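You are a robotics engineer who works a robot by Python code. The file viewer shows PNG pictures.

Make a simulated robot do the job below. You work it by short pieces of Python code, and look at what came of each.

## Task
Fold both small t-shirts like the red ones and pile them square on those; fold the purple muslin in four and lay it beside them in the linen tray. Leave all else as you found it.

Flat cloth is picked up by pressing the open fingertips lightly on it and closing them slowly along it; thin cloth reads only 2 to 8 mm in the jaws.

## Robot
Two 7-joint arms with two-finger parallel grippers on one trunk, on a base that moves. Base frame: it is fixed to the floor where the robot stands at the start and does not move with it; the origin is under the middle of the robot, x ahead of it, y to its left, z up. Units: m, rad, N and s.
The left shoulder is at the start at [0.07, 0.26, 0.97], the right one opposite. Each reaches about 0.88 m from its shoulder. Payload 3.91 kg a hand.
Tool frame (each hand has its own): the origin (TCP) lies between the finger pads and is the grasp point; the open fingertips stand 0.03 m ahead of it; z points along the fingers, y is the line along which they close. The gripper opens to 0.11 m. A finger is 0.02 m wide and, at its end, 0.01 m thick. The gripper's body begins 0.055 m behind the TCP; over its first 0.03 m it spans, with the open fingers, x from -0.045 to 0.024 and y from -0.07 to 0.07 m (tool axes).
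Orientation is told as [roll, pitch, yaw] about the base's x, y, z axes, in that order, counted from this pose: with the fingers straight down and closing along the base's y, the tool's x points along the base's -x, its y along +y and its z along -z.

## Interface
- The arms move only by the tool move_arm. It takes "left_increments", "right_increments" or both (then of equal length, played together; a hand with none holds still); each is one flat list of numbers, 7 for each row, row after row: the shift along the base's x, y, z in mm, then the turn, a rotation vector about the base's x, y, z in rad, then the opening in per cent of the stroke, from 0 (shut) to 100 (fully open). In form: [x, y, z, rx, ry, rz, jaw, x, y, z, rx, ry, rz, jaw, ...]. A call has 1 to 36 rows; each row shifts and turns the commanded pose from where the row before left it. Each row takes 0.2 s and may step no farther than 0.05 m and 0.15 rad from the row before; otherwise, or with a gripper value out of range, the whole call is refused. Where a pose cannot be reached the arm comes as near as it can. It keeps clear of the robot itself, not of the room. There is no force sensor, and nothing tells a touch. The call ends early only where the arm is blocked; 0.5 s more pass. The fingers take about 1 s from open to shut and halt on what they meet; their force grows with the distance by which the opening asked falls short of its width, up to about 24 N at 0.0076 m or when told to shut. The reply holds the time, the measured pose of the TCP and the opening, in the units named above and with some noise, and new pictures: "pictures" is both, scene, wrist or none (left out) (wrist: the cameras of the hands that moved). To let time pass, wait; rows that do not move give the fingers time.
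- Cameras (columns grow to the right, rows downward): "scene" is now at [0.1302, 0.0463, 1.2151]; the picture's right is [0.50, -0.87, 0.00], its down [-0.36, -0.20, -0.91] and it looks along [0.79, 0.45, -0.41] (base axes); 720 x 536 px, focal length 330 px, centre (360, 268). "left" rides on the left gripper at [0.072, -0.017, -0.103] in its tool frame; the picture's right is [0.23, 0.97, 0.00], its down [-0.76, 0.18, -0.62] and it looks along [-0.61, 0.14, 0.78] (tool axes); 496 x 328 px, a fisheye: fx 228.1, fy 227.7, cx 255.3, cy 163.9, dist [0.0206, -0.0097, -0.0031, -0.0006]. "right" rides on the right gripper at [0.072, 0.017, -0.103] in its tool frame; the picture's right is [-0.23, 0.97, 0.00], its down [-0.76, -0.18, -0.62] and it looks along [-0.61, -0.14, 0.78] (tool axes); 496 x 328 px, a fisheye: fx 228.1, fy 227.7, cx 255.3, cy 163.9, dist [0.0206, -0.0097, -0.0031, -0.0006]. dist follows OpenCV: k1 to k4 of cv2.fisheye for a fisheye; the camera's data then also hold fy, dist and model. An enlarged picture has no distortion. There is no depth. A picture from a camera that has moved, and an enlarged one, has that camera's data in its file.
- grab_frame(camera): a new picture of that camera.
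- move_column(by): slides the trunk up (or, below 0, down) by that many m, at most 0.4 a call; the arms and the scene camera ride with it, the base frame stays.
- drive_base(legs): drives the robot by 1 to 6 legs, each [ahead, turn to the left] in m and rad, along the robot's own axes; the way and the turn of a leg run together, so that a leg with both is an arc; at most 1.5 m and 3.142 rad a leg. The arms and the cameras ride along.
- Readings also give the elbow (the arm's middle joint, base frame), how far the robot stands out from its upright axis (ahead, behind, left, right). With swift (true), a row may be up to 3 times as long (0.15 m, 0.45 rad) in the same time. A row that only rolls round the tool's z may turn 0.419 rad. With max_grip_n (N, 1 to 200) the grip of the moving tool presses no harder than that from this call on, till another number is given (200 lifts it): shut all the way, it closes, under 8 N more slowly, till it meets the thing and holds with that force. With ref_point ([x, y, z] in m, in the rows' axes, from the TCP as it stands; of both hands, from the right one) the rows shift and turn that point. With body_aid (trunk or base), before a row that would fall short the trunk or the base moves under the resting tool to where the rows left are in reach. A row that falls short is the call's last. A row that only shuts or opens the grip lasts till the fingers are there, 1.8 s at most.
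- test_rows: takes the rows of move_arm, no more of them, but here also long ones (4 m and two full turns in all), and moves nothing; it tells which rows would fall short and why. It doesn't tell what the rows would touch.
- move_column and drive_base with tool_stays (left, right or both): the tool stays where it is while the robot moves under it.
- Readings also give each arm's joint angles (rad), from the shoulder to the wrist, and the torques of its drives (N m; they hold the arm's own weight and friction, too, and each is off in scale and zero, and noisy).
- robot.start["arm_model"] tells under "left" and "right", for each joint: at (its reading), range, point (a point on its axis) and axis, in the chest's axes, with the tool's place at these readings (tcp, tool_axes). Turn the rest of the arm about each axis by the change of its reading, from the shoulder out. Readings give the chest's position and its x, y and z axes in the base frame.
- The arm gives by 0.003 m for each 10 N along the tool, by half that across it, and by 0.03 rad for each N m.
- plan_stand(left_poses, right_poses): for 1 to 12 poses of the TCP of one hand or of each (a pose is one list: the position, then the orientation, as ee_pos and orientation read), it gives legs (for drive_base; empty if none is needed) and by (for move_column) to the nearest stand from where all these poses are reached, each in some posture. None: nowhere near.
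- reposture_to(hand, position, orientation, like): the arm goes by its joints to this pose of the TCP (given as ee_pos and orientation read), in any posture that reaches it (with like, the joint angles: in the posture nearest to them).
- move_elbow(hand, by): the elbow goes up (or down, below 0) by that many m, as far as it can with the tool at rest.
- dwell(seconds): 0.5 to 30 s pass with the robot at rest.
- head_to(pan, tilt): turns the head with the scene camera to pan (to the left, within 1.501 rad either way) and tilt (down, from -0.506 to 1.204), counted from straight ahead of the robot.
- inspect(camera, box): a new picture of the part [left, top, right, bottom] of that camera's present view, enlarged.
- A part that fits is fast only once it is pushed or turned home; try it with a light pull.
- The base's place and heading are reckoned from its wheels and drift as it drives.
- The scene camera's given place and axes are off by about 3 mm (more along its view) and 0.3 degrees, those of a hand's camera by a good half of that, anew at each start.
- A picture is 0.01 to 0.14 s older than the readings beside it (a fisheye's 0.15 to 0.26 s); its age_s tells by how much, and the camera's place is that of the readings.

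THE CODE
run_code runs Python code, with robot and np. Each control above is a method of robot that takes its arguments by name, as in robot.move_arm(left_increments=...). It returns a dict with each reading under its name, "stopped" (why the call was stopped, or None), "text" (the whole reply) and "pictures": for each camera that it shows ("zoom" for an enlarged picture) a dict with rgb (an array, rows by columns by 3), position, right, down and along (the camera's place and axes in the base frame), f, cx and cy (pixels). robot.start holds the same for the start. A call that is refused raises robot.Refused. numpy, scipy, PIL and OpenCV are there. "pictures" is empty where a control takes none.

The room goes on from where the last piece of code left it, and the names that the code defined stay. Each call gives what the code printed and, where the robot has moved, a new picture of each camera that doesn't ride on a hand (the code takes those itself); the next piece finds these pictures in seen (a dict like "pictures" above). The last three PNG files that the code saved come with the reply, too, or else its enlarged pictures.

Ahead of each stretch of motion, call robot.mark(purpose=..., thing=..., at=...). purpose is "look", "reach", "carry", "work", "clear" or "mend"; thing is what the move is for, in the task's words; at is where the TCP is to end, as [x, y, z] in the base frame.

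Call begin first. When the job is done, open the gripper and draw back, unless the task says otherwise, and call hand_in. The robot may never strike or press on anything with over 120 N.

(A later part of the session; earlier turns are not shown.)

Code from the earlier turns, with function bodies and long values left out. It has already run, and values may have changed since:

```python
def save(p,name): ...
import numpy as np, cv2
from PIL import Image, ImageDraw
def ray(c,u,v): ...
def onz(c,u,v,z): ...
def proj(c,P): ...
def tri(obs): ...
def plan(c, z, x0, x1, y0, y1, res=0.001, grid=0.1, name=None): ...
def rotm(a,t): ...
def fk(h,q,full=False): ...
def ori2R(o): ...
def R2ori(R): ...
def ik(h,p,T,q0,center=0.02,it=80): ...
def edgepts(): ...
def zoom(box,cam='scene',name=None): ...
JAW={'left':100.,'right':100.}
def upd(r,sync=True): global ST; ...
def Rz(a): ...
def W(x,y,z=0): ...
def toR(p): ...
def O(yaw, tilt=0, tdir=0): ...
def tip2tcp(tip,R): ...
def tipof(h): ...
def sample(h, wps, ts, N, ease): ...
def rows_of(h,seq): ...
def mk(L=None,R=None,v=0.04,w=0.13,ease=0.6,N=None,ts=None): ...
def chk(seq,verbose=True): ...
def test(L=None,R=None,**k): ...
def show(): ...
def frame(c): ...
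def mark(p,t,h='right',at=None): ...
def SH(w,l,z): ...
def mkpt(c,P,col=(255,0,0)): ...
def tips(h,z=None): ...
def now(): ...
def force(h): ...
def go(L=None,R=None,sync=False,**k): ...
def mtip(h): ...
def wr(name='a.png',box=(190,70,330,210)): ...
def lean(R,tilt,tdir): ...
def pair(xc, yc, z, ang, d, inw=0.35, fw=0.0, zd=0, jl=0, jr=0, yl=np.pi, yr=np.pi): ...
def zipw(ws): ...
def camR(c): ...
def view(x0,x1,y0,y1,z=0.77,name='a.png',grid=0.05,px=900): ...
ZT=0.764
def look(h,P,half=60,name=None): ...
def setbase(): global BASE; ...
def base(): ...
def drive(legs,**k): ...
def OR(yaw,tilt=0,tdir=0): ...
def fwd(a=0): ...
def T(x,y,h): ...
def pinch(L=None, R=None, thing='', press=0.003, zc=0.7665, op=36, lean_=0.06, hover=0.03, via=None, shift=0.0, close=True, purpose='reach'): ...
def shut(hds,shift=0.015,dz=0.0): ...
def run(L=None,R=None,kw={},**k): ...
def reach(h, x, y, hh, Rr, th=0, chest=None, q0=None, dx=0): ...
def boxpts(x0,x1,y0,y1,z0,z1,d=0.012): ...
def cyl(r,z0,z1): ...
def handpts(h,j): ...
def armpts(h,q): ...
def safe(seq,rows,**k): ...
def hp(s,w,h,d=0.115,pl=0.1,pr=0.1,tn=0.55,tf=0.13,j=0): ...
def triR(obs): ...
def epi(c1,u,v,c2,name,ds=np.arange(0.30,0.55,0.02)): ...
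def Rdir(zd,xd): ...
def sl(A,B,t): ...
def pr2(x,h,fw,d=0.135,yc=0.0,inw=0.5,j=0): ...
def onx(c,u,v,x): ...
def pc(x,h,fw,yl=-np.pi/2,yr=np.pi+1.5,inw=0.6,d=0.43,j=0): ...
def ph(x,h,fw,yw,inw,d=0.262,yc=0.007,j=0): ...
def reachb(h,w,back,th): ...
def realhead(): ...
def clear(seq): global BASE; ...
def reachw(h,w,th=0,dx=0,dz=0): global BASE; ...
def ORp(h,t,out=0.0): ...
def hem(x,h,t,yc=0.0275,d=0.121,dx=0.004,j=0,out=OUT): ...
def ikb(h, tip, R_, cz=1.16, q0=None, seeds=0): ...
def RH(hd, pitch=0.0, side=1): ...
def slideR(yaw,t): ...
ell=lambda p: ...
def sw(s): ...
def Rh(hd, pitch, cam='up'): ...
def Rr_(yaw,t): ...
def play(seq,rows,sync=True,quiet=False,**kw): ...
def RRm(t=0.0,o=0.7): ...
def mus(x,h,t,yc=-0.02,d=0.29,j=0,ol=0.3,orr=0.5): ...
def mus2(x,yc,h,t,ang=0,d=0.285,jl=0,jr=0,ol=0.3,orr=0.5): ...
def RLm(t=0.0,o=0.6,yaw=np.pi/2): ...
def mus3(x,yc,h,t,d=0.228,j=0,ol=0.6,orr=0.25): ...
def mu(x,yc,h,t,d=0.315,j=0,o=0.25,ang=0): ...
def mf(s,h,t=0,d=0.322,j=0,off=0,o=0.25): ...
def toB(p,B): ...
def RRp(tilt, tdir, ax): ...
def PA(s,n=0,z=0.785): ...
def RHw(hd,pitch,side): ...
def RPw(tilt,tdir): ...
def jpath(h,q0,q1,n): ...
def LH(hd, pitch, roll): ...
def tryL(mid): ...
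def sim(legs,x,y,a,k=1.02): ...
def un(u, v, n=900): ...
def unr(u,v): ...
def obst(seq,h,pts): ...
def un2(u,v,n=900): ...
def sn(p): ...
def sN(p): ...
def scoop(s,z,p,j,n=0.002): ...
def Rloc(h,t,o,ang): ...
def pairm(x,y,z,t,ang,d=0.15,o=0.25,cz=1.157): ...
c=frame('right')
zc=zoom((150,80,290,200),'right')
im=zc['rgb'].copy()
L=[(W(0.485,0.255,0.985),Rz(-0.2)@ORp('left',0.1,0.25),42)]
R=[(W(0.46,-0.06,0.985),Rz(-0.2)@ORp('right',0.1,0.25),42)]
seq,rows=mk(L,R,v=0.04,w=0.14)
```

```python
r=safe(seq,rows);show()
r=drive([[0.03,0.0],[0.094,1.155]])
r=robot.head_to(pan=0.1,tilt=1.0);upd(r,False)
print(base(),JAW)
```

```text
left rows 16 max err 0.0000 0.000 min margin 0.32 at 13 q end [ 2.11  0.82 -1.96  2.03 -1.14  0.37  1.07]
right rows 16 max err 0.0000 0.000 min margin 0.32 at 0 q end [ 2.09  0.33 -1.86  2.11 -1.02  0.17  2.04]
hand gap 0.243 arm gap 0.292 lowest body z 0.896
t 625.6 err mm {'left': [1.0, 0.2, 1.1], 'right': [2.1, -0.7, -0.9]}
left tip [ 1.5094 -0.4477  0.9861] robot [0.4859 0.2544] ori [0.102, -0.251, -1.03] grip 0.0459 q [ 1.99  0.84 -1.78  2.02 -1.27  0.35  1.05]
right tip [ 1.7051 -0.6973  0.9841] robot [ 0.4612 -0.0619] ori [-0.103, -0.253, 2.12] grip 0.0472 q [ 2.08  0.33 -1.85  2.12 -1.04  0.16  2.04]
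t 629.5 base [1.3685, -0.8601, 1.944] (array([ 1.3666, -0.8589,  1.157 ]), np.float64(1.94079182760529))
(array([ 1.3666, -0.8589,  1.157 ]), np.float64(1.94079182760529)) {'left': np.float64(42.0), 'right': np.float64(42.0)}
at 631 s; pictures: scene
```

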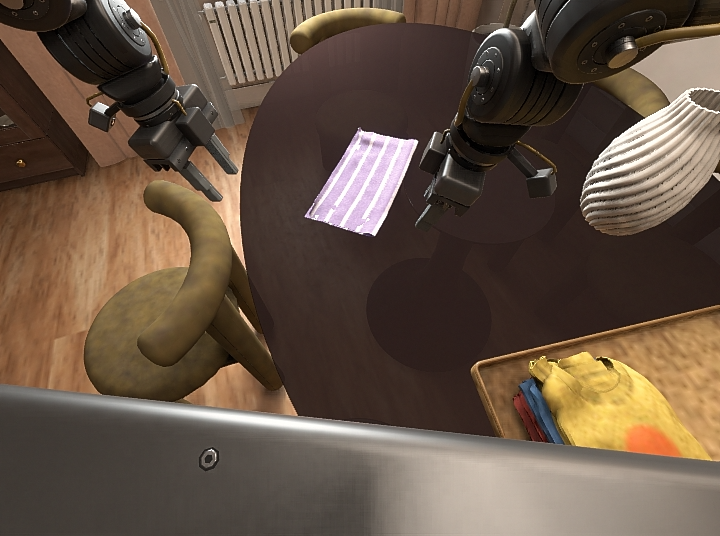

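```python
Z=view(0.53,1.02,-0.14,0.26,0.768,'a.png',0.05)
Zn=zoom((295,185,395,255),'scene','b.png')
show()
```

```text
left tip [ 0.9529 -0.4991  0.9839] robot [0.485  0.2556] ori [0.102, -0.246, 0.173] grip 0.0459 q [ 1.99  0.84 -1.78  2.02 -1.27  0.34  1.06]
right tip [ 1.2556 -0.4083  0.9841] robot [ 0.4603 -0.0595] ori [-0.102, -0.252, -2.964] grip 0.0472 q [ 2.08  0.33 -1.85  2.12 -1.04  0.16  2.03]
at 631 s; pictures: a.png, b.png
```

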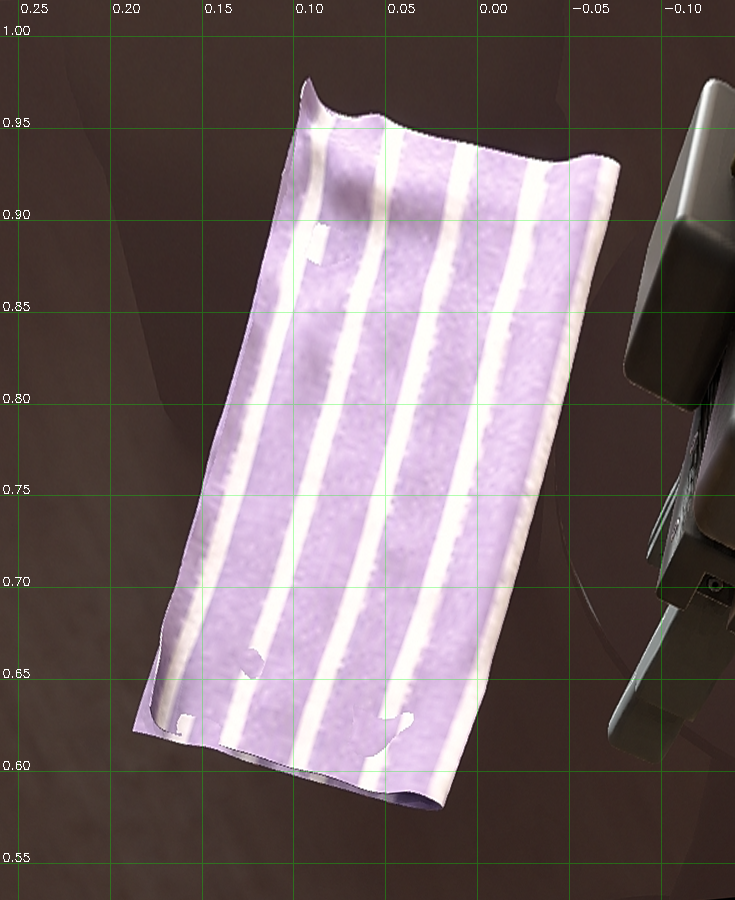

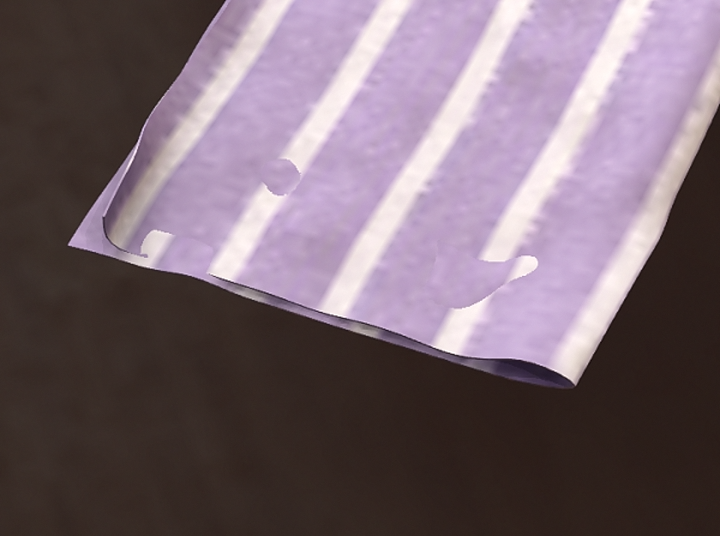

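```python
ANG=-0.25;e_=np.array([np.cos(ANG),np.sin(ANG)]);S_=np.array([0.6005,0.103])
OUT=0.2
a=mf(0.016,0.035,0.04,0.125,42,0,OUT)
mark('reach','purple muslin',at=mf(0.016,0.03,0.04,0.138,42,0,OUT)[1][0])
r=run(L=[a[0]],R=[a[1]],v=0.035);show()
zl,zr=wr('a.png',(170,50,350,230))
```

```text
left rows 8 max err 0.0000 0.000 min margin 0.30 at 0 q end [ 1.63  0.29 -2.01  1.16 -1.04  0.35  0.7 ]
right rows 8 max err 0.0000 0.000 min margin 0.32 at 7 q end [ 1.6  -0.08 -1.94  1.12 -1.04  0.16  1.51]
hand gap 0.043 arm gap 0.096 lowest body z 0.875
t 633.2 err mm {'left': [0.6, 0.1, -0.3], 'right': [2.5, 0.7, 1.4]}
left tip [ 0.9902 -0.3279  0.7987] robot [0.6313 0.1589] ori [0.037, -0.203, 0.122] grip 0.0459 q [ 1.62  0.29 -2.01  1.16 -1.04  0.35  0.69]
right tip [ 1.1161 -0.3121  0.8004] robot [0.6004 0.0358] ori [-0.044, -0.197, -3.024] grip 0.0472 q [ 1.67 -0.1  -2.09  1.16 -0.91  0.25  1.61]
at 633 s; pictures: scene, a.png
```

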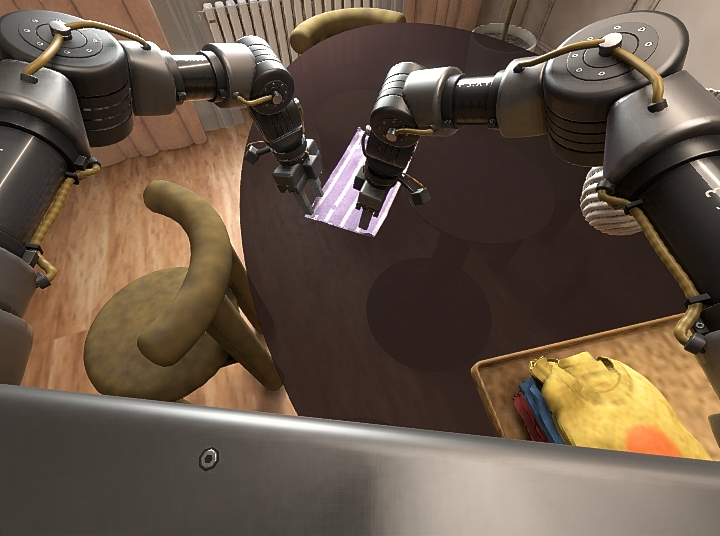

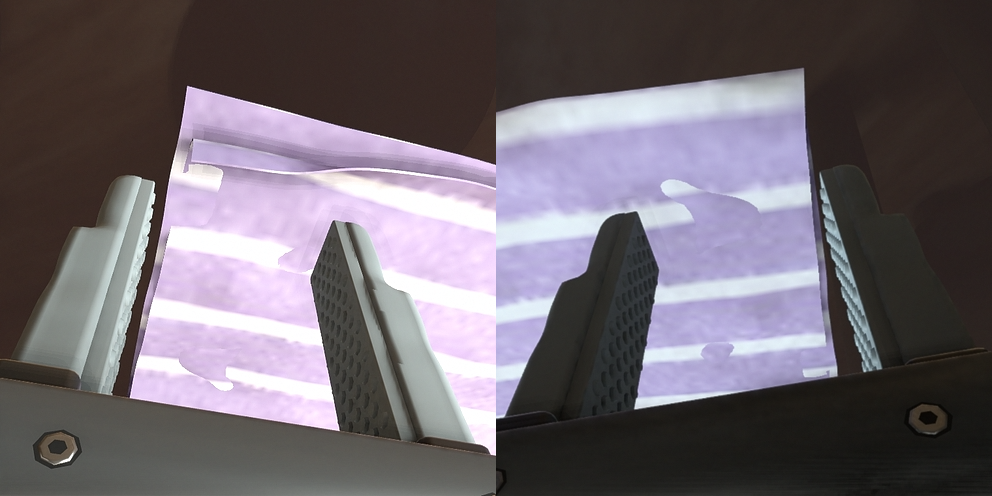

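```python
def sn(p):
    q=toR(p)[:2]-S_;return np.round([q@e_,q@np.array([-e_[1],e_[0]]),p[2]-ZT],4)
print('L corner',sn(onz(zl,187,86,0.766)),'edge',sn(onz(zl,133,390,0.766)),'side',sn(onz(zl,490,162,0.766)))
print('R corner',sn(onz(zr,308,68,0.769)),'edge',sn(onz(zr,340,375,0.766)),'side',sn(onz(zr,50,99,0.769)))
p,e=tri([(zl,192,140),(Zn,104,216)]);print('upper corner',sn(p),e)
p,e=tri([(zl,187,86),(Zn,68,246)]);print('lower corner',sn(p),e)
p,e=tri([(zr,308,68),(Zn,575,385)]);print('right corner',sn(p),e)
print(sn(mtip('left')),sn(mtip('right')))
Zs=zoom((285,170,405,260),'scene','b.png')
zz=zoom((215,65,365,155),'left');Image.fromarray(zz['rgb']).resize((zz['rgb'].shape[1]*2,zz['rgb'].shape[0]*2)).save('c.png')
```

```text
L corner [-0.0032  0.0837  0.002 ] edge [-0.0034 -0.0804  0.002 ] side [0.0939 0.0818 0.002 ]
R corner [-0.0115 -0.0888  0.005 ] edge [-0.0072  0.0668  0.002 ] side [ 0.0608 -0.0971  0.005 ]
upper corner [0.0022 0.0752 0.0174] [0.0024, 0.0024]
lower corner [-0.0029  0.0857  0.0064] [0.0005, 0.0005]
right corner [-0.0104 -0.0921  0.0173] [0.0026, 0.0026]
[0.016  0.0618 0.0347] [ 0.0166 -0.0651  0.0364]
at 633 s; pictures: b.png, c.png
```

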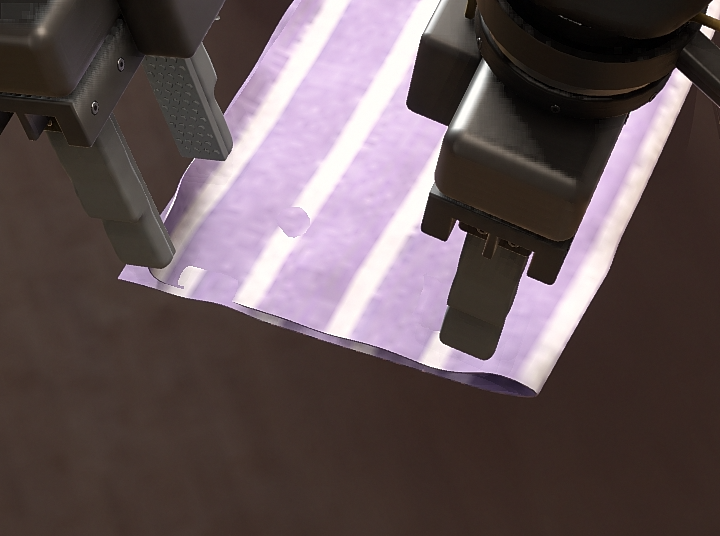

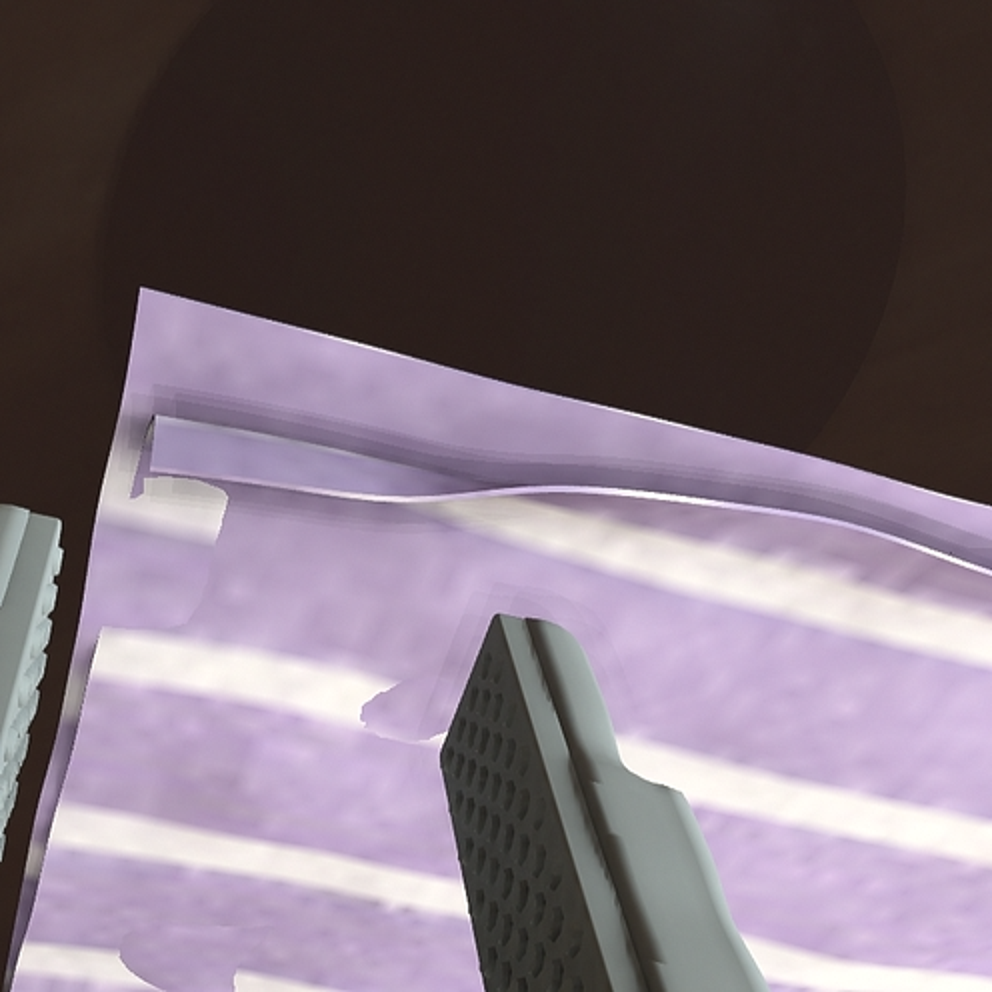

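```python
def one(h,s,n,hh,t,j,o=None):
    p=S_+s*e_+n*np.array([-e_[1],e_[0]]);return (T(p[0],p[1],hh),Rz(ANG)@ORp(h,t,OUT if o is None else o),j)
r=run(L=[one('left',0.013,0.061,0.012,0.06,42),one('left',0.013,0.064,0.0022,0.06,42)],R=[one('right',0.007,-0.070,0.014,0.06,42),one('right',0.007,-0.071,0.0012,0.06,42)],v=0.012)
print(sn(mtip('left')),sn(mtip('right')))
zl,zr=wr('a.png',(170,50,350,230));Zs=zoom((285,170,405,260),'scene','b.png')
```

```text
left rows 4 max err 0.0000 0.000 min margin 0.43 at 0 q end [ 1.54  0.31 -1.95  1.15 -1.03  0.26  0.66]
right rows 4 max err 0.0000 0.000 min margin 0.33 at 0 q end [ 1.52 -0.05 -1.9   1.16 -1.04  0.04  1.49]
hand gap 0.045 arm gap 0.097 lowest body z 0.839
t 634.3 err mm {'left': [1.6, 0.2, 3.6], 'right': [1.5, -0.4, 3.2]}
[0.013  0.0623 0.0058] [ 0.0066 -0.0725  0.0044]
at 634 s; pictures: scene, a.png, b.png
```

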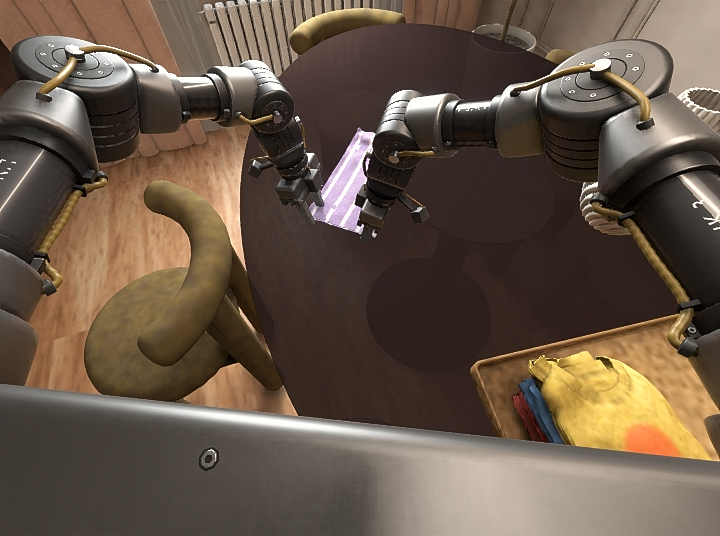

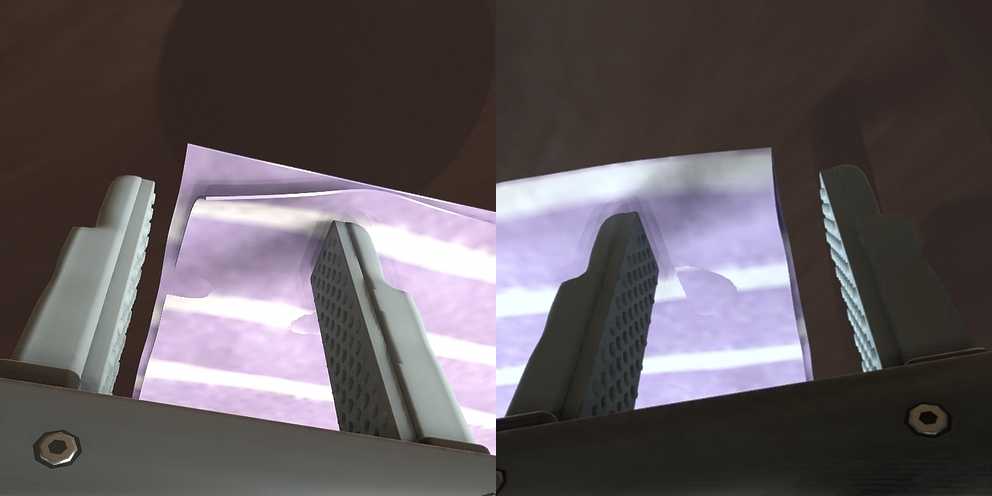

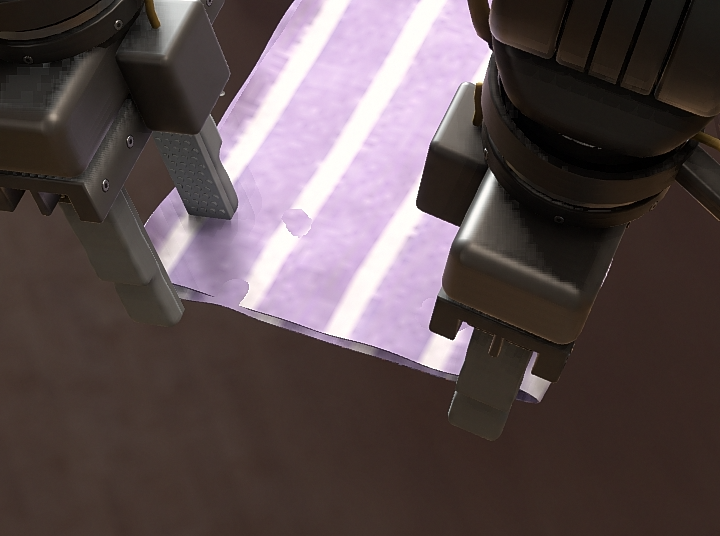

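```python
shut({'left':ANG,'right':ANG},0.013)
print(sn(mtip('left')),sn(mtip('right')))
zl,zr=wr('a.png',(190,70,330,210));Zs=zoom((285,170,405,260),'scene','b.png')
```

```text
t 636.1 err mm {'left': [0.6, -1.2, 1.6], 'right': [1.0, -0.3, 2.9]}
left tip [ 0.9875 -0.3193  0.768 ] robot [0.6402 0.1583] ori [0.062, -0.205, 0.118] grip 0.0038 q [ 1.56  0.27 -2.02  1.08 -0.99  0.33  0.65]
right tip [ 1.1226 -0.3082  0.7683] robot [0.6018 0.0284] ori [-0.062, -0.2, -3.024] grip 0.0024 q [ 1.61 -0.09 -2.11  1.15 -0.88  0.18  1.59]
[0.0247 0.0634 0.004 ] [ 0.0197 -0.072   0.0043]
at 636 s; pictures: scene, a.png, b.png
```

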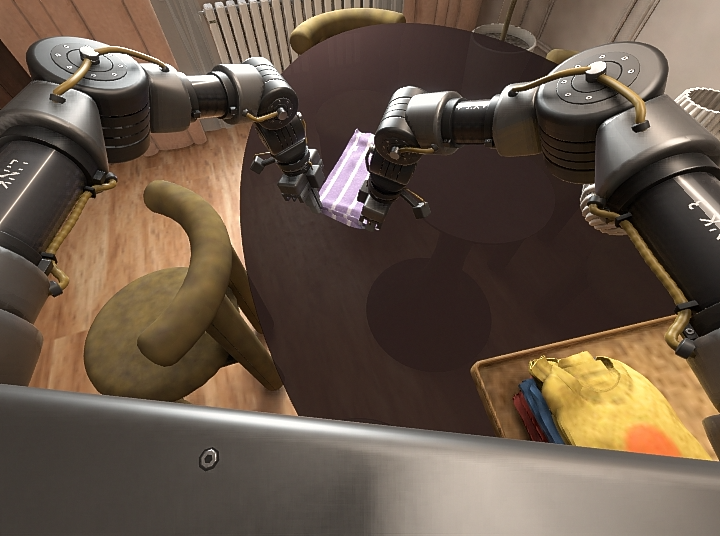

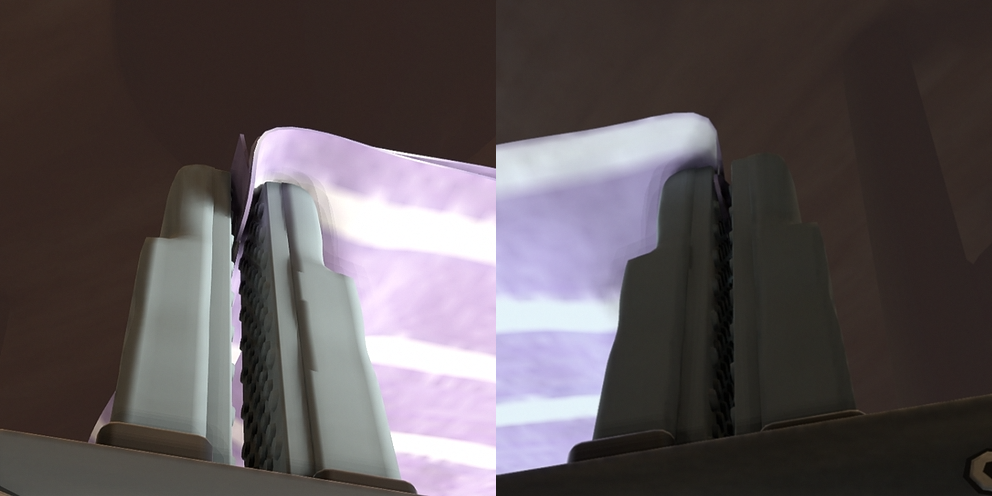

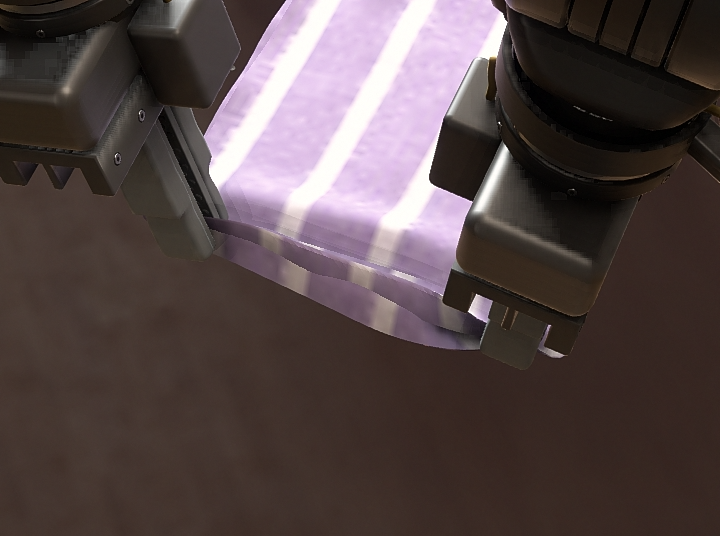

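```python
mark('carry','purple muslin',at=[1.83,-0.52,0.81])
print(sn(tipof('left')),sn(tipof('right')))
r=run(L=[one('left',0.030,0.064,0.03,0.06,0),one('left',0.036,0.064,0.09,0.10,0)],R=[one('right',0.025,-0.071,0.03,0.06,0),one('right',0.033,-0.071,0.09,0.10,0)],v=0.02)
show()
zl,zr=wr('a.png',(190,50,330,190));Zs=zoom((275,130,415,240),'scene','b.png')
```

```text
[0.026  0.064  0.0024] [ 0.02   -0.071   0.0014]
left rows 5 max err 0.0000 0.000 min margin 0.39 at 3 q end [ 1.71  0.3  -1.98  1.18 -1.07  0.36  0.71]
right rows 5 max err 0.0000 0.000 min margin 0.33 at 0 q end [ 1.7  -0.04 -1.92  1.19 -1.08  0.16  1.55]
hand gap 0.052 arm gap 0.105 lowest body z 0.852
t 637.6 err mm {'left': [1.5, 0.6, 1.4], 'right': [1.5, -2.1, 1.0]}
left tip [ 0.9871 -0.3077  0.8554] robot [0.6512 0.1545] ori [0.098, -0.199, 0.119] grip 0.0037 q [ 1.7   0.3  -1.95  1.17 -1.09  0.34  0.7 ]
right tip [ 1.1214 -0.2974  0.855 ] robot [0.6122 0.0255] ori [-0.093, -0.202, -3.021] grip 0.0021 q [ 1.77 -0.05 -2.05  1.24 -0.95  0.24  1.64]
at 638 s; pictures: scene, a.png, b.png
```

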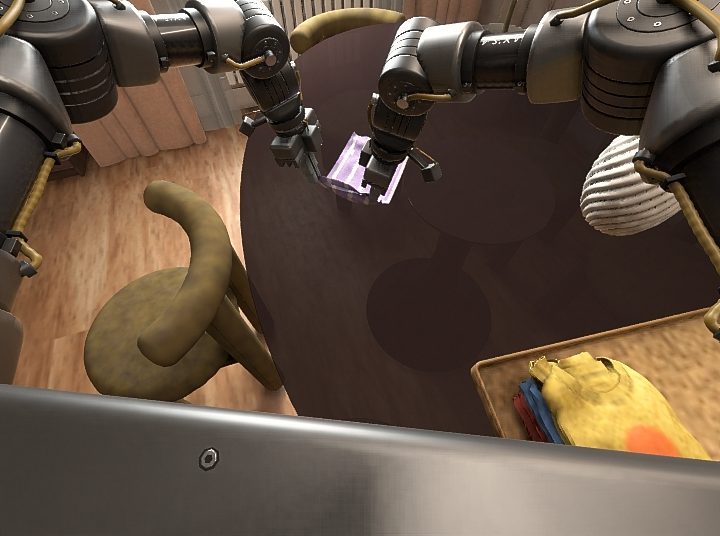

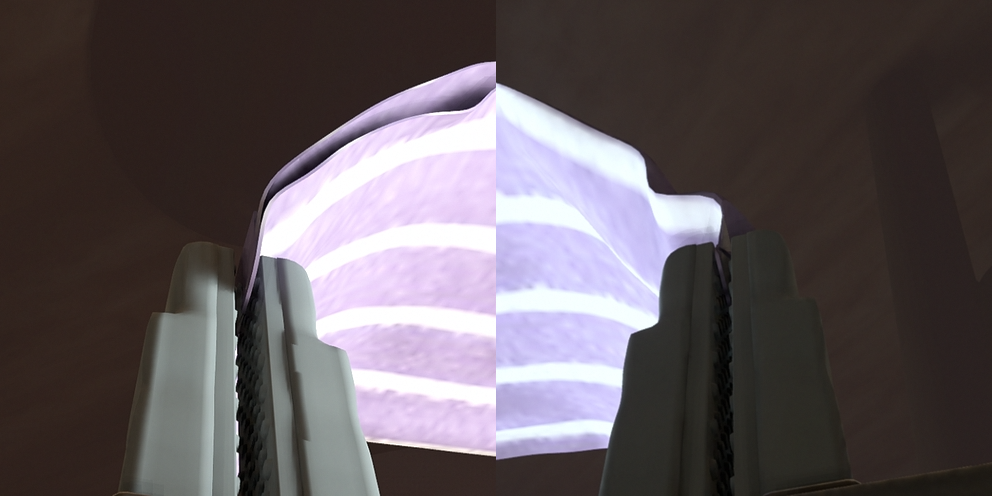

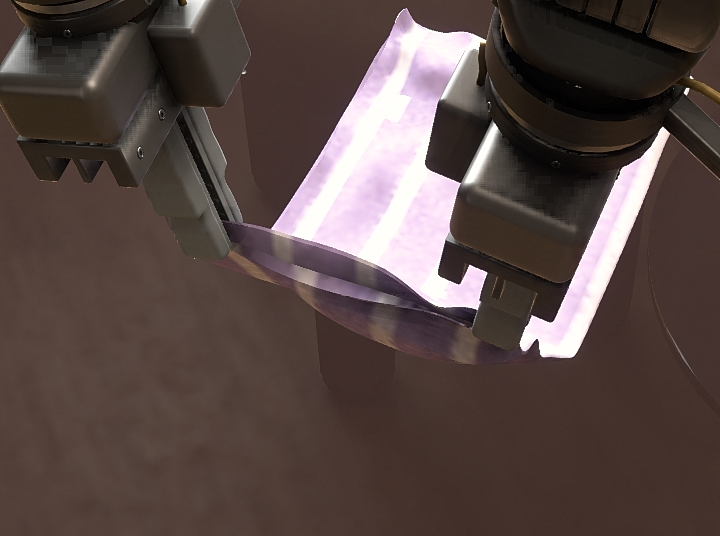

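```python
z1=zoom((225,90,285,150),'right');z2=zoom((225,90,285,150),'left')
def br(im,g=0.55): return (255*(im/255.)**g).astype(np.uint8)
Image.fromarray(np.hstack([br(z2['rgb']),br(z1['rgb'])])).save('a.png')
Zs=zoom((310,165,400,215),'scene');Image.fromarray(br(Zs['rgb'],0.6)).resize((Zs['rgb'].shape[1]*3//2,Zs['rgb'].shape[0]*3//2)).save('b.png')
c=frame('left');c2=frame('right');Image.fromarray(np.vstack([br(c['rgb'],.7),br(c2['rgb'],.7)])).resize((744,984)).save('c.png')
```

```text
at 638 s; pictures: a.png, b.png, c.png
```

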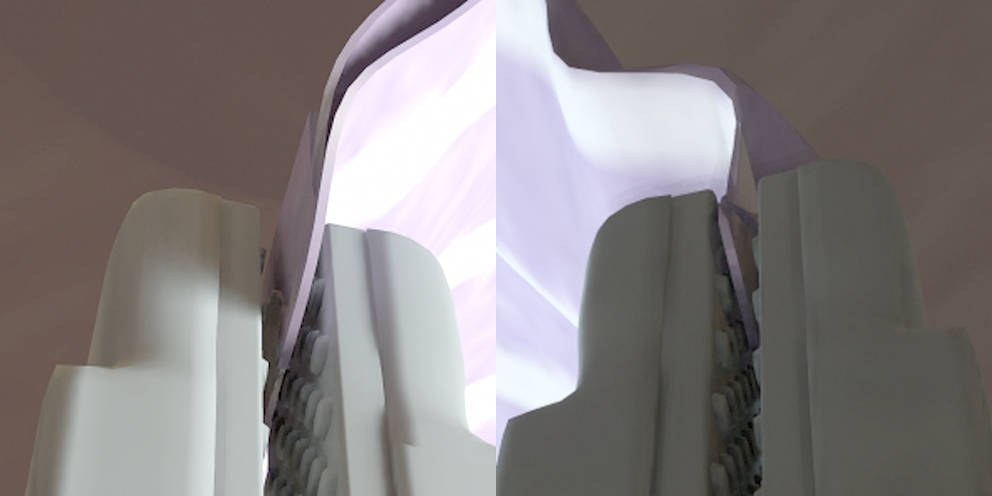

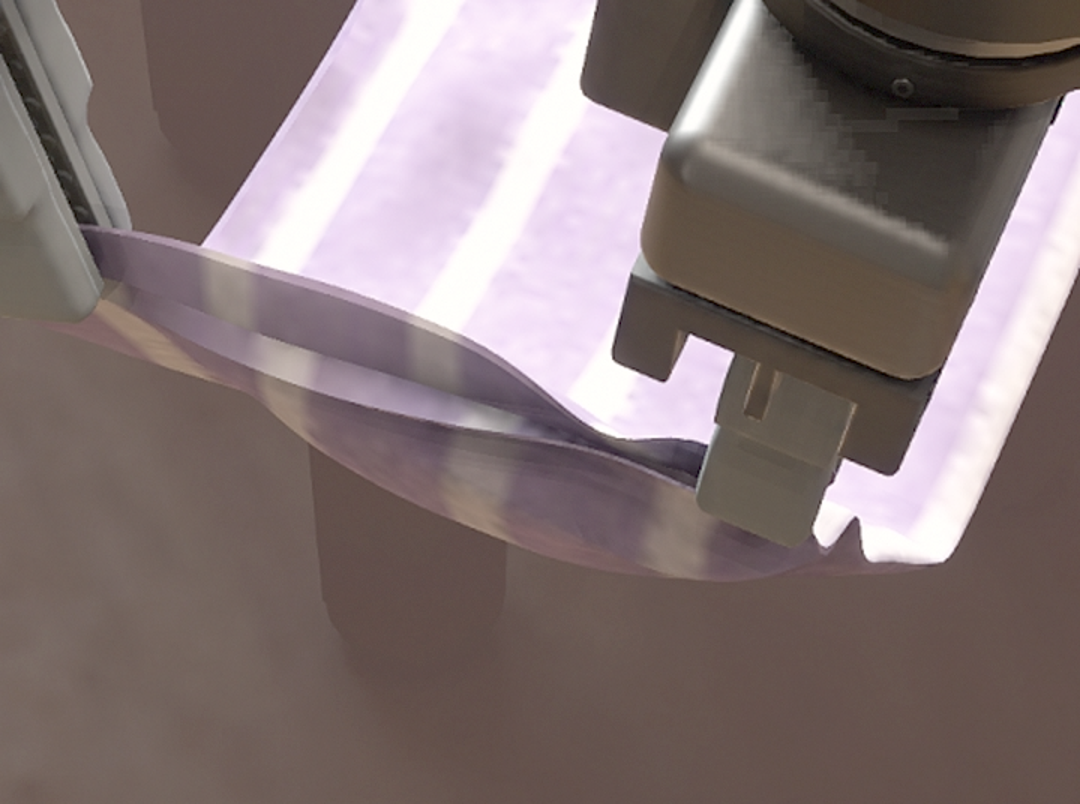

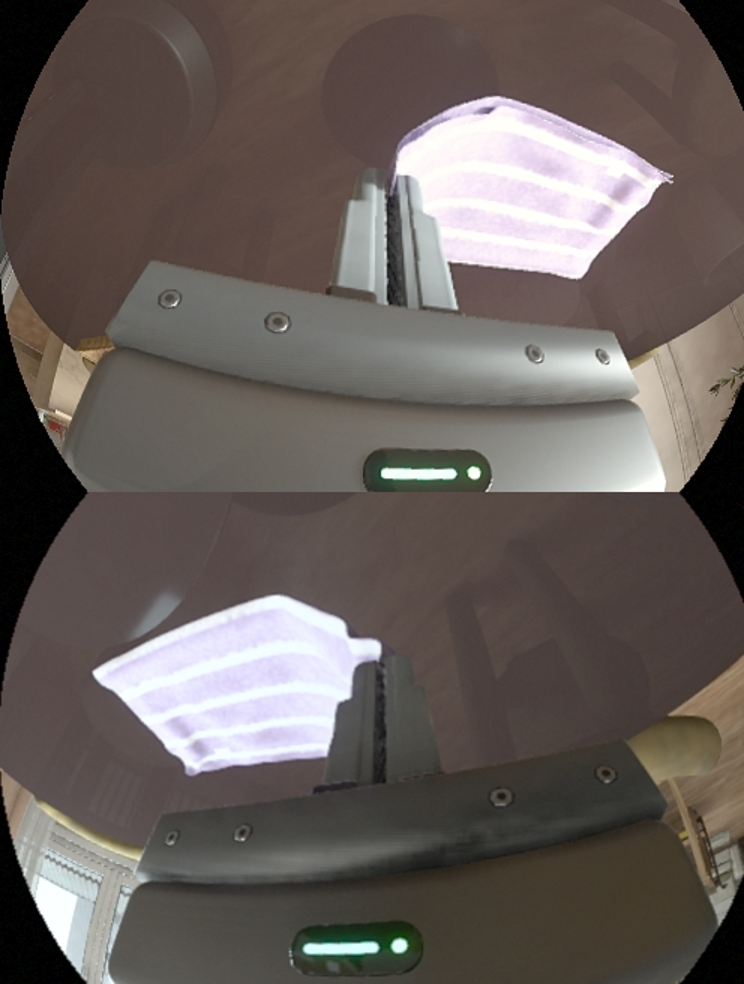

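```python
D=0.134
w=[mf(0.045,0.20,0.18,D,0,-0.004,OUT),mf(0.03,0.32,0.28,D,0,-0.006,OUT),mu(0.605,0.075,0.41,0.36,D,0,OUT,-0.17),mu(0.575,0.045,0.50,0.42,D,0,OUT,-0.06)]
r=run(L=[a[0] for a in w],R=[a[1] for a in w],v=0.026);show()
zl,zr=wr('a.png',(150,20,370,240));Zs=zoom((250,0,470,200),'scene','b.png')
```

```text
left rows 17 max err 0.0000 0.000 min margin 0.33 at 16 q end [ 2.57  0.28 -2.01  1.46 -1.14  0.66  1.28]
right rows 17 max err 0.0000 0.000 min margin 0.34 at 8 q end [ 2.58  0.05 -2.    1.36 -1.12  0.67  1.52]
hand gap 0.045 arm gap 0.097 lowest body z 0.937
t 642.1 err mm {'left': [0.6, -1.7, 1.6], 'right': [0.8, 2.0, -0.4]}
left tip [ 1.0536 -0.3613  1.2656] robot [0.5772 0.1119] ori [0.42, -0.2, 0.307] grip 0.0037 q [ 2.53  0.29 -1.94  1.44 -1.22  0.62  1.24]
right tip [ 1.1815 -0.3168  1.2635] robot [ 0.5724 -0.0234] ori [-0.417, -0.198, -2.832] grip 0.0021 q [ 2.54  0.06 -1.95  1.34 -1.18  0.65  1.48]
at 642 s; pictures: scene, a.png, b.png
```

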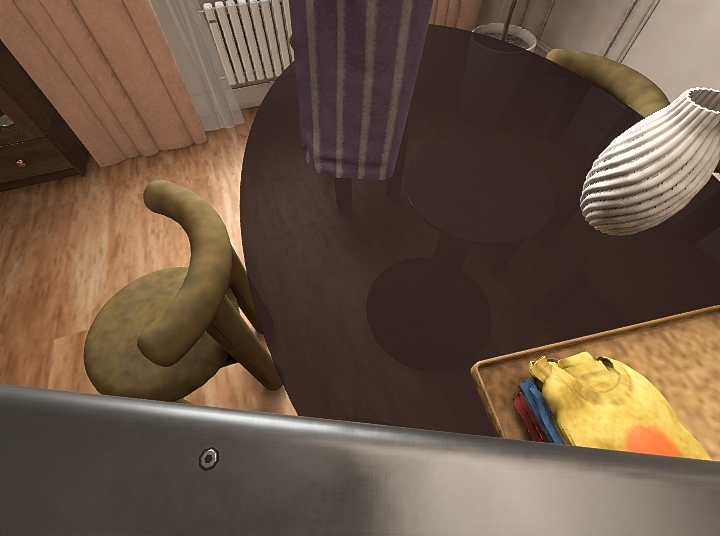

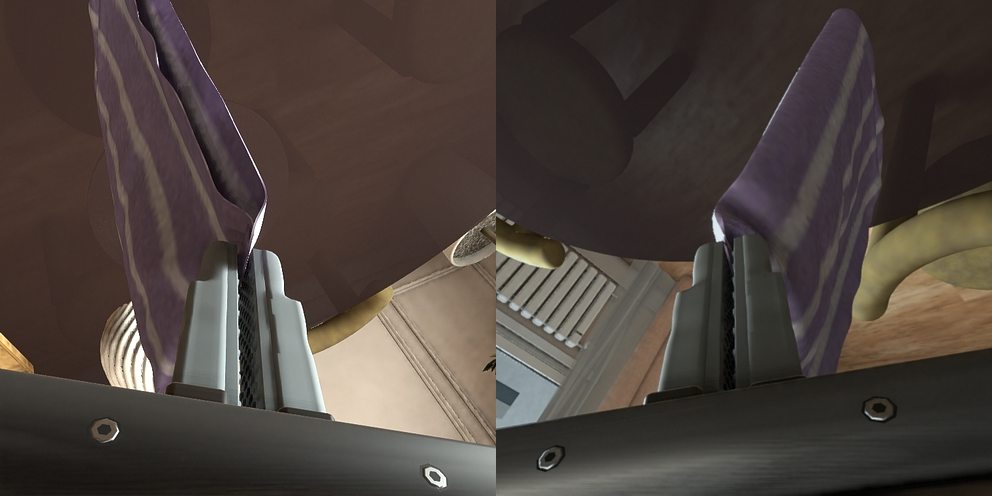

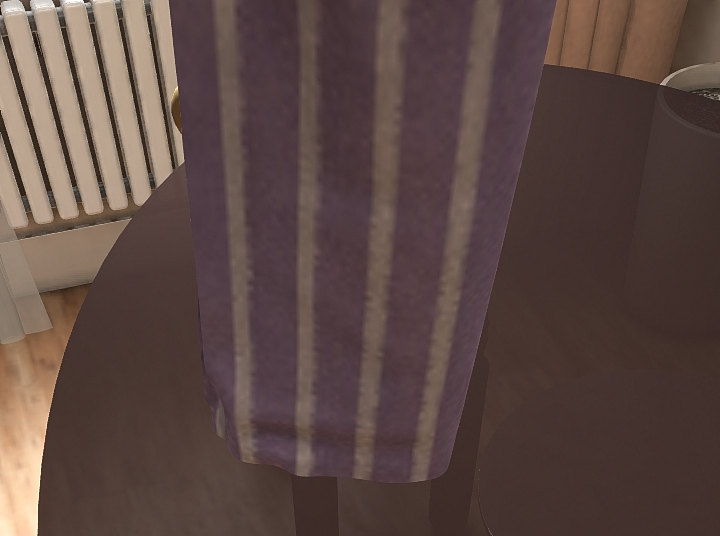

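```python
P=W(0.585,0.045,0.93)
a=look('left',P,55);b=look('right',P,55)
Image.fromarray(np.hstack([br(a['rgb'],.6),br(b['rgb'],.6)])).save('a.png')
Zs=zoom((295,130,410,200),'scene');Image.fromarray(br(Zs['rgb'],0.6)).save('b.png')
cs=camR(Zs)
for u,v in((65,195),(150,350),(610,375)):
    o,d=ray(cs,u,v);print([np.round(o+d*(x-o[0])/d[0],3) for x in(0.57,0.59)])
```

```text
[array([0.57 , 0.144, 0.991]), array([0.59 , 0.15 , 0.975])]
[array([0.57 , 0.126, 0.938]), array([0.59 , 0.131, 0.92 ])]
[array([ 0.57 , -0.007,  0.941]), array([ 0.59 , -0.008,  0.922])]
at 642 s; pictures: a.png, b.png
```

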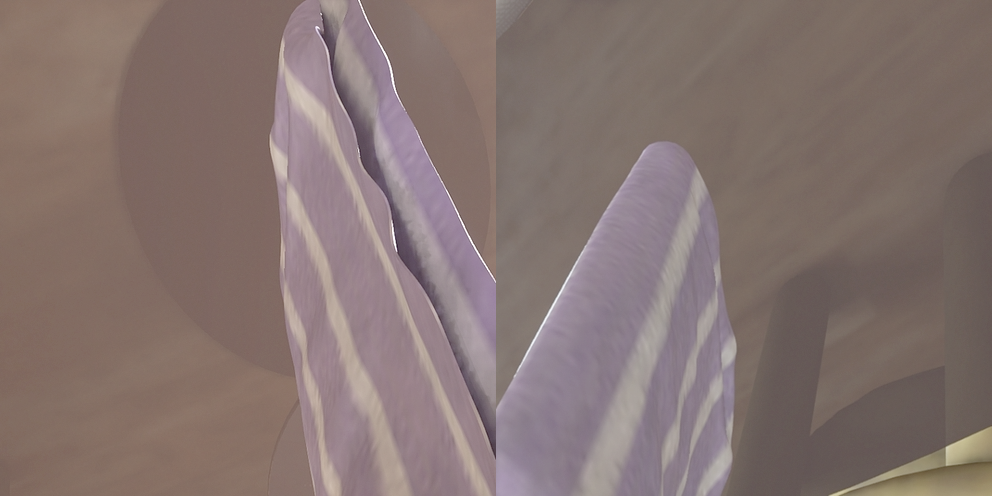

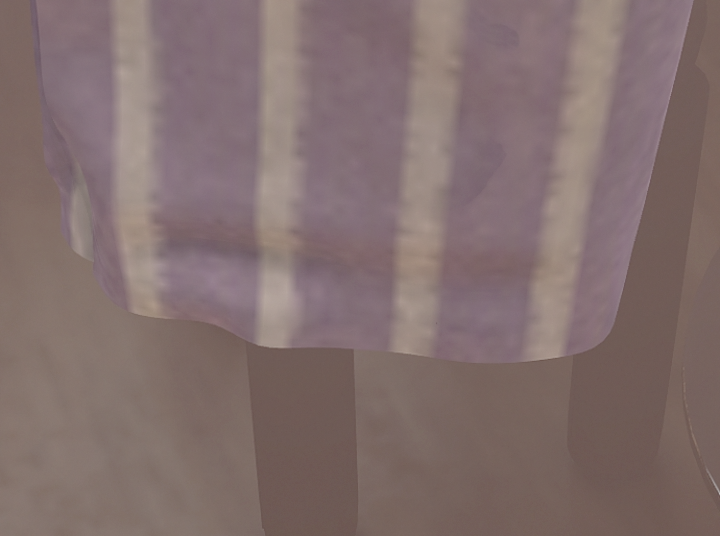

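```python
r=drive([[0.0,-1.18]]);JAW['left']=0.;JAW['right']=0.
show();print(base())
Zs=zoom((220,100,480,400),'scene','b.png')
```

```text
t 645.9 base [1.3664, -0.8585, 0.774] (array([ 1.3678, -0.86  ,  1.1574]), np.float64(0.7727406115633964))
left tip [ 1.7047 -0.3768  1.2657] robot [0.5786 0.1108] ori [0.419, -0.2, -0.859] grip 0.0037 q [ 2.53  0.29 -1.94  1.44 -1.22  0.62  1.24]
right tip [ 1.7934 -0.4772  1.2637] robot [ 0.572 -0.023] ori [-0.415, -0.199, 2.284] grip 0.0021 q [ 2.54  0.06 -1.95  1.34 -1.18  0.65  1.48]
(array([ 1.3678, -0.86  ,  1.1574]), np.float64(0.7727406115633964))
at 646 s; pictures: scene, b.png
```

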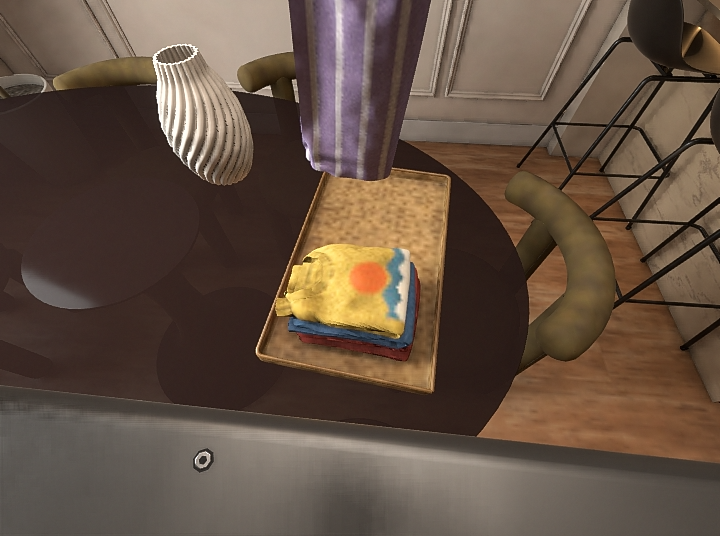

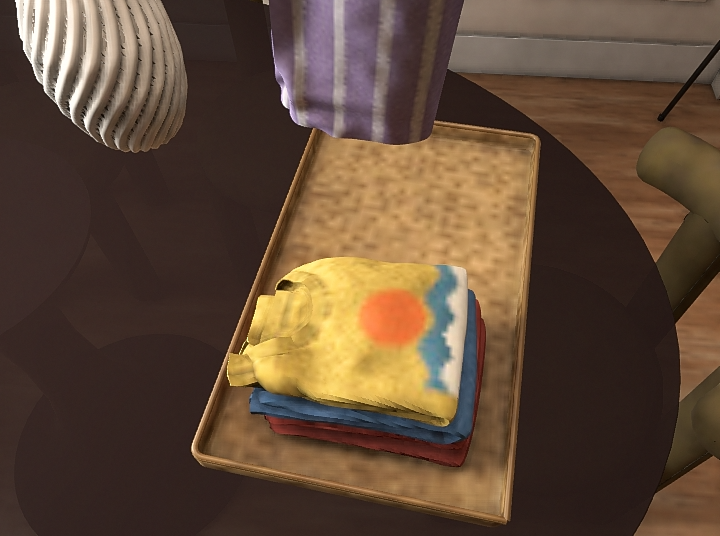

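```python
Z=view(0.22,0.84,-0.2,0.3,0.794,'a.png',0.05)
for n,(u,v) in dict(farR=(539,136),nearR=(510,518),nearL=(193,457),left=(312,132)).items(): print(n,toR(onz(Zs,u,v,0.794)))
for n,(u,v) in dict(yfarR=(463,267),yfarL=(340,258)).items(): print(n,toR(onz(Zs,u,v,0.865)))
a=frame('left');b=frame('right');Image.fromarray(np.vstack([br(a['rgb'],.7),br(b['rgb'],.7)])).resize((744,984)).save('c.png')
```

```text
farR [ 0.7647 -0.1512  0.794 ]
nearR [ 0.2528 -0.1003  0.794 ]
nearL [0.2797 0.2031 0.794 ]
left [0.742  0.1608 0.794 ]
yfarR [ 0.4797 -0.0442  0.865 ]
yfarL [0.4787 0.0827 0.865 ]
at 646 s; pictures: a.png, c.png
```

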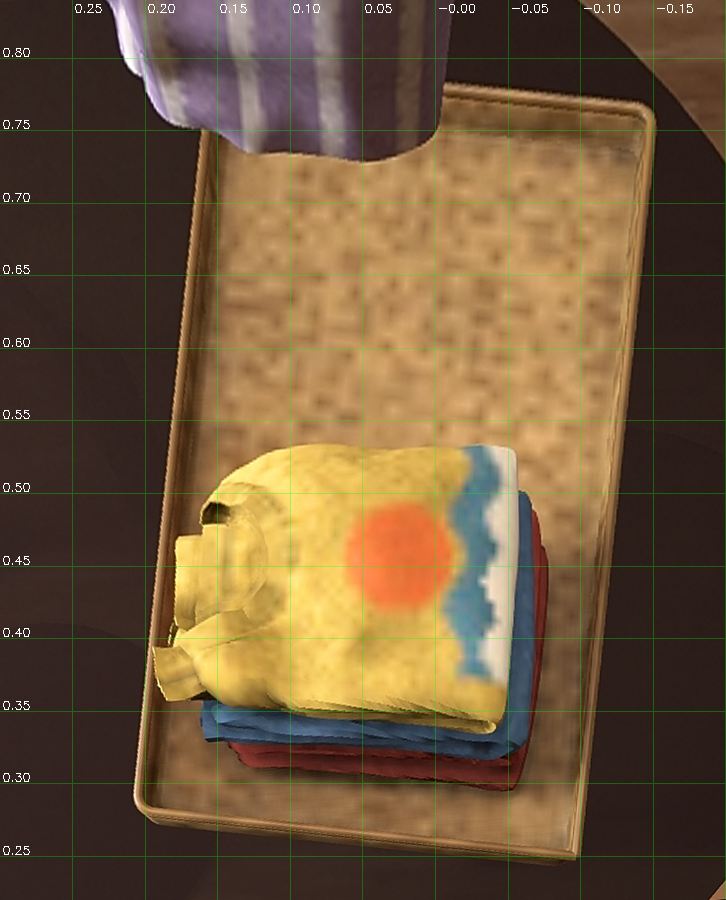

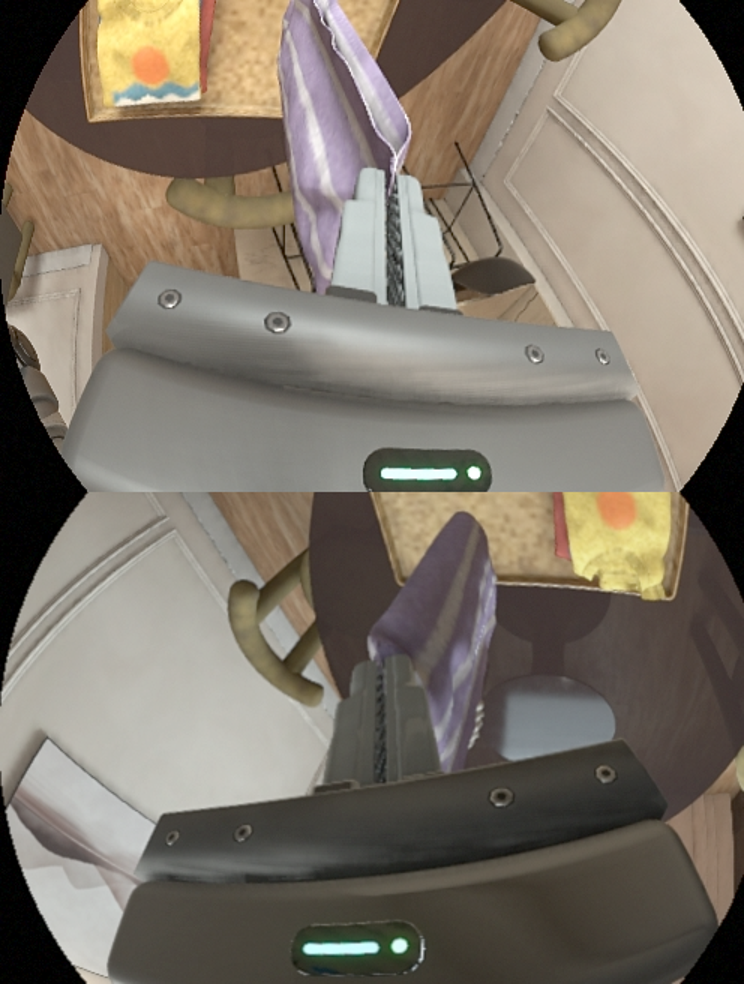

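```python
ANG=-0.095;e_=np.array([np.cos(ANG),np.sin(ANG)]);S_=np.array([0.266,0.051])
def two(s,hh,t,dh=0.0,ds=0.0,j=0,n=0.0,d=None):
    d=D if d is None else d
    return one('left',s-ds/2,n+d/2,hh-dh/2,t,j),one('right',s+ds/2,n-d/2,hh+dh/2,t,j)
mark('carry','purple muslin',at=two(0.265,0.2,0.3)[1][0])
w=[two(0.41,0.45,0.48,0.004),two(0.472,0.375,0.52,0.007)]
r=run(L=[a[0] for a in w],R=[a[1] for a in w],v=0.022);show()
Zs=zoom((290,100,470,270),'scene');Image.fromarray(br(Zs['rgb'],0.7)).save('b.png')
P=T(*(S_+0.48*e_),0.03)
a=look('left',P,70);b=look('right',P,70)
Image.fromarray(np.hstack([br(a['rgb'],.7),br(b['rgb'],.7)])).save('a.png')
```

```text
left rows 10 max err 0.0000 0.000 min margin 0.31 at 0 q end [ 2.13  0.09 -2.    0.99 -1.05  0.39  1.01]
right rows 10 max err 0.0000 0.000 min margin 0.33 at 0 q end [ 2.18  0.03 -2.03  1.03 -1.09  0.35  1.26]
hand gap 0.043 arm gap 0.092 lowest body z 1.169
t 648.9 err mm {'left': [-1.0, 1.0, -1.6], 'right': [1.0, -0.3, -0.9]}
left tip [ 1.8474 -0.2887  1.1339] robot [0.7423 0.0742] ori [0.522, -0.203, -0.893] grip 0.0037 q [ 2.15  0.09 -2.06  1.02 -0.98  0.43  1.06]
right tip [ 1.9333 -0.3943  1.1416] robot [ 0.73   -0.0614] ori [-0.52, -0.201, 2.249] grip 0.0021 q [ 2.22  0.02 -2.15  1.08 -0.97  0.41  1.35]
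at 650 s; pictures: scene, b.png, a.png
```

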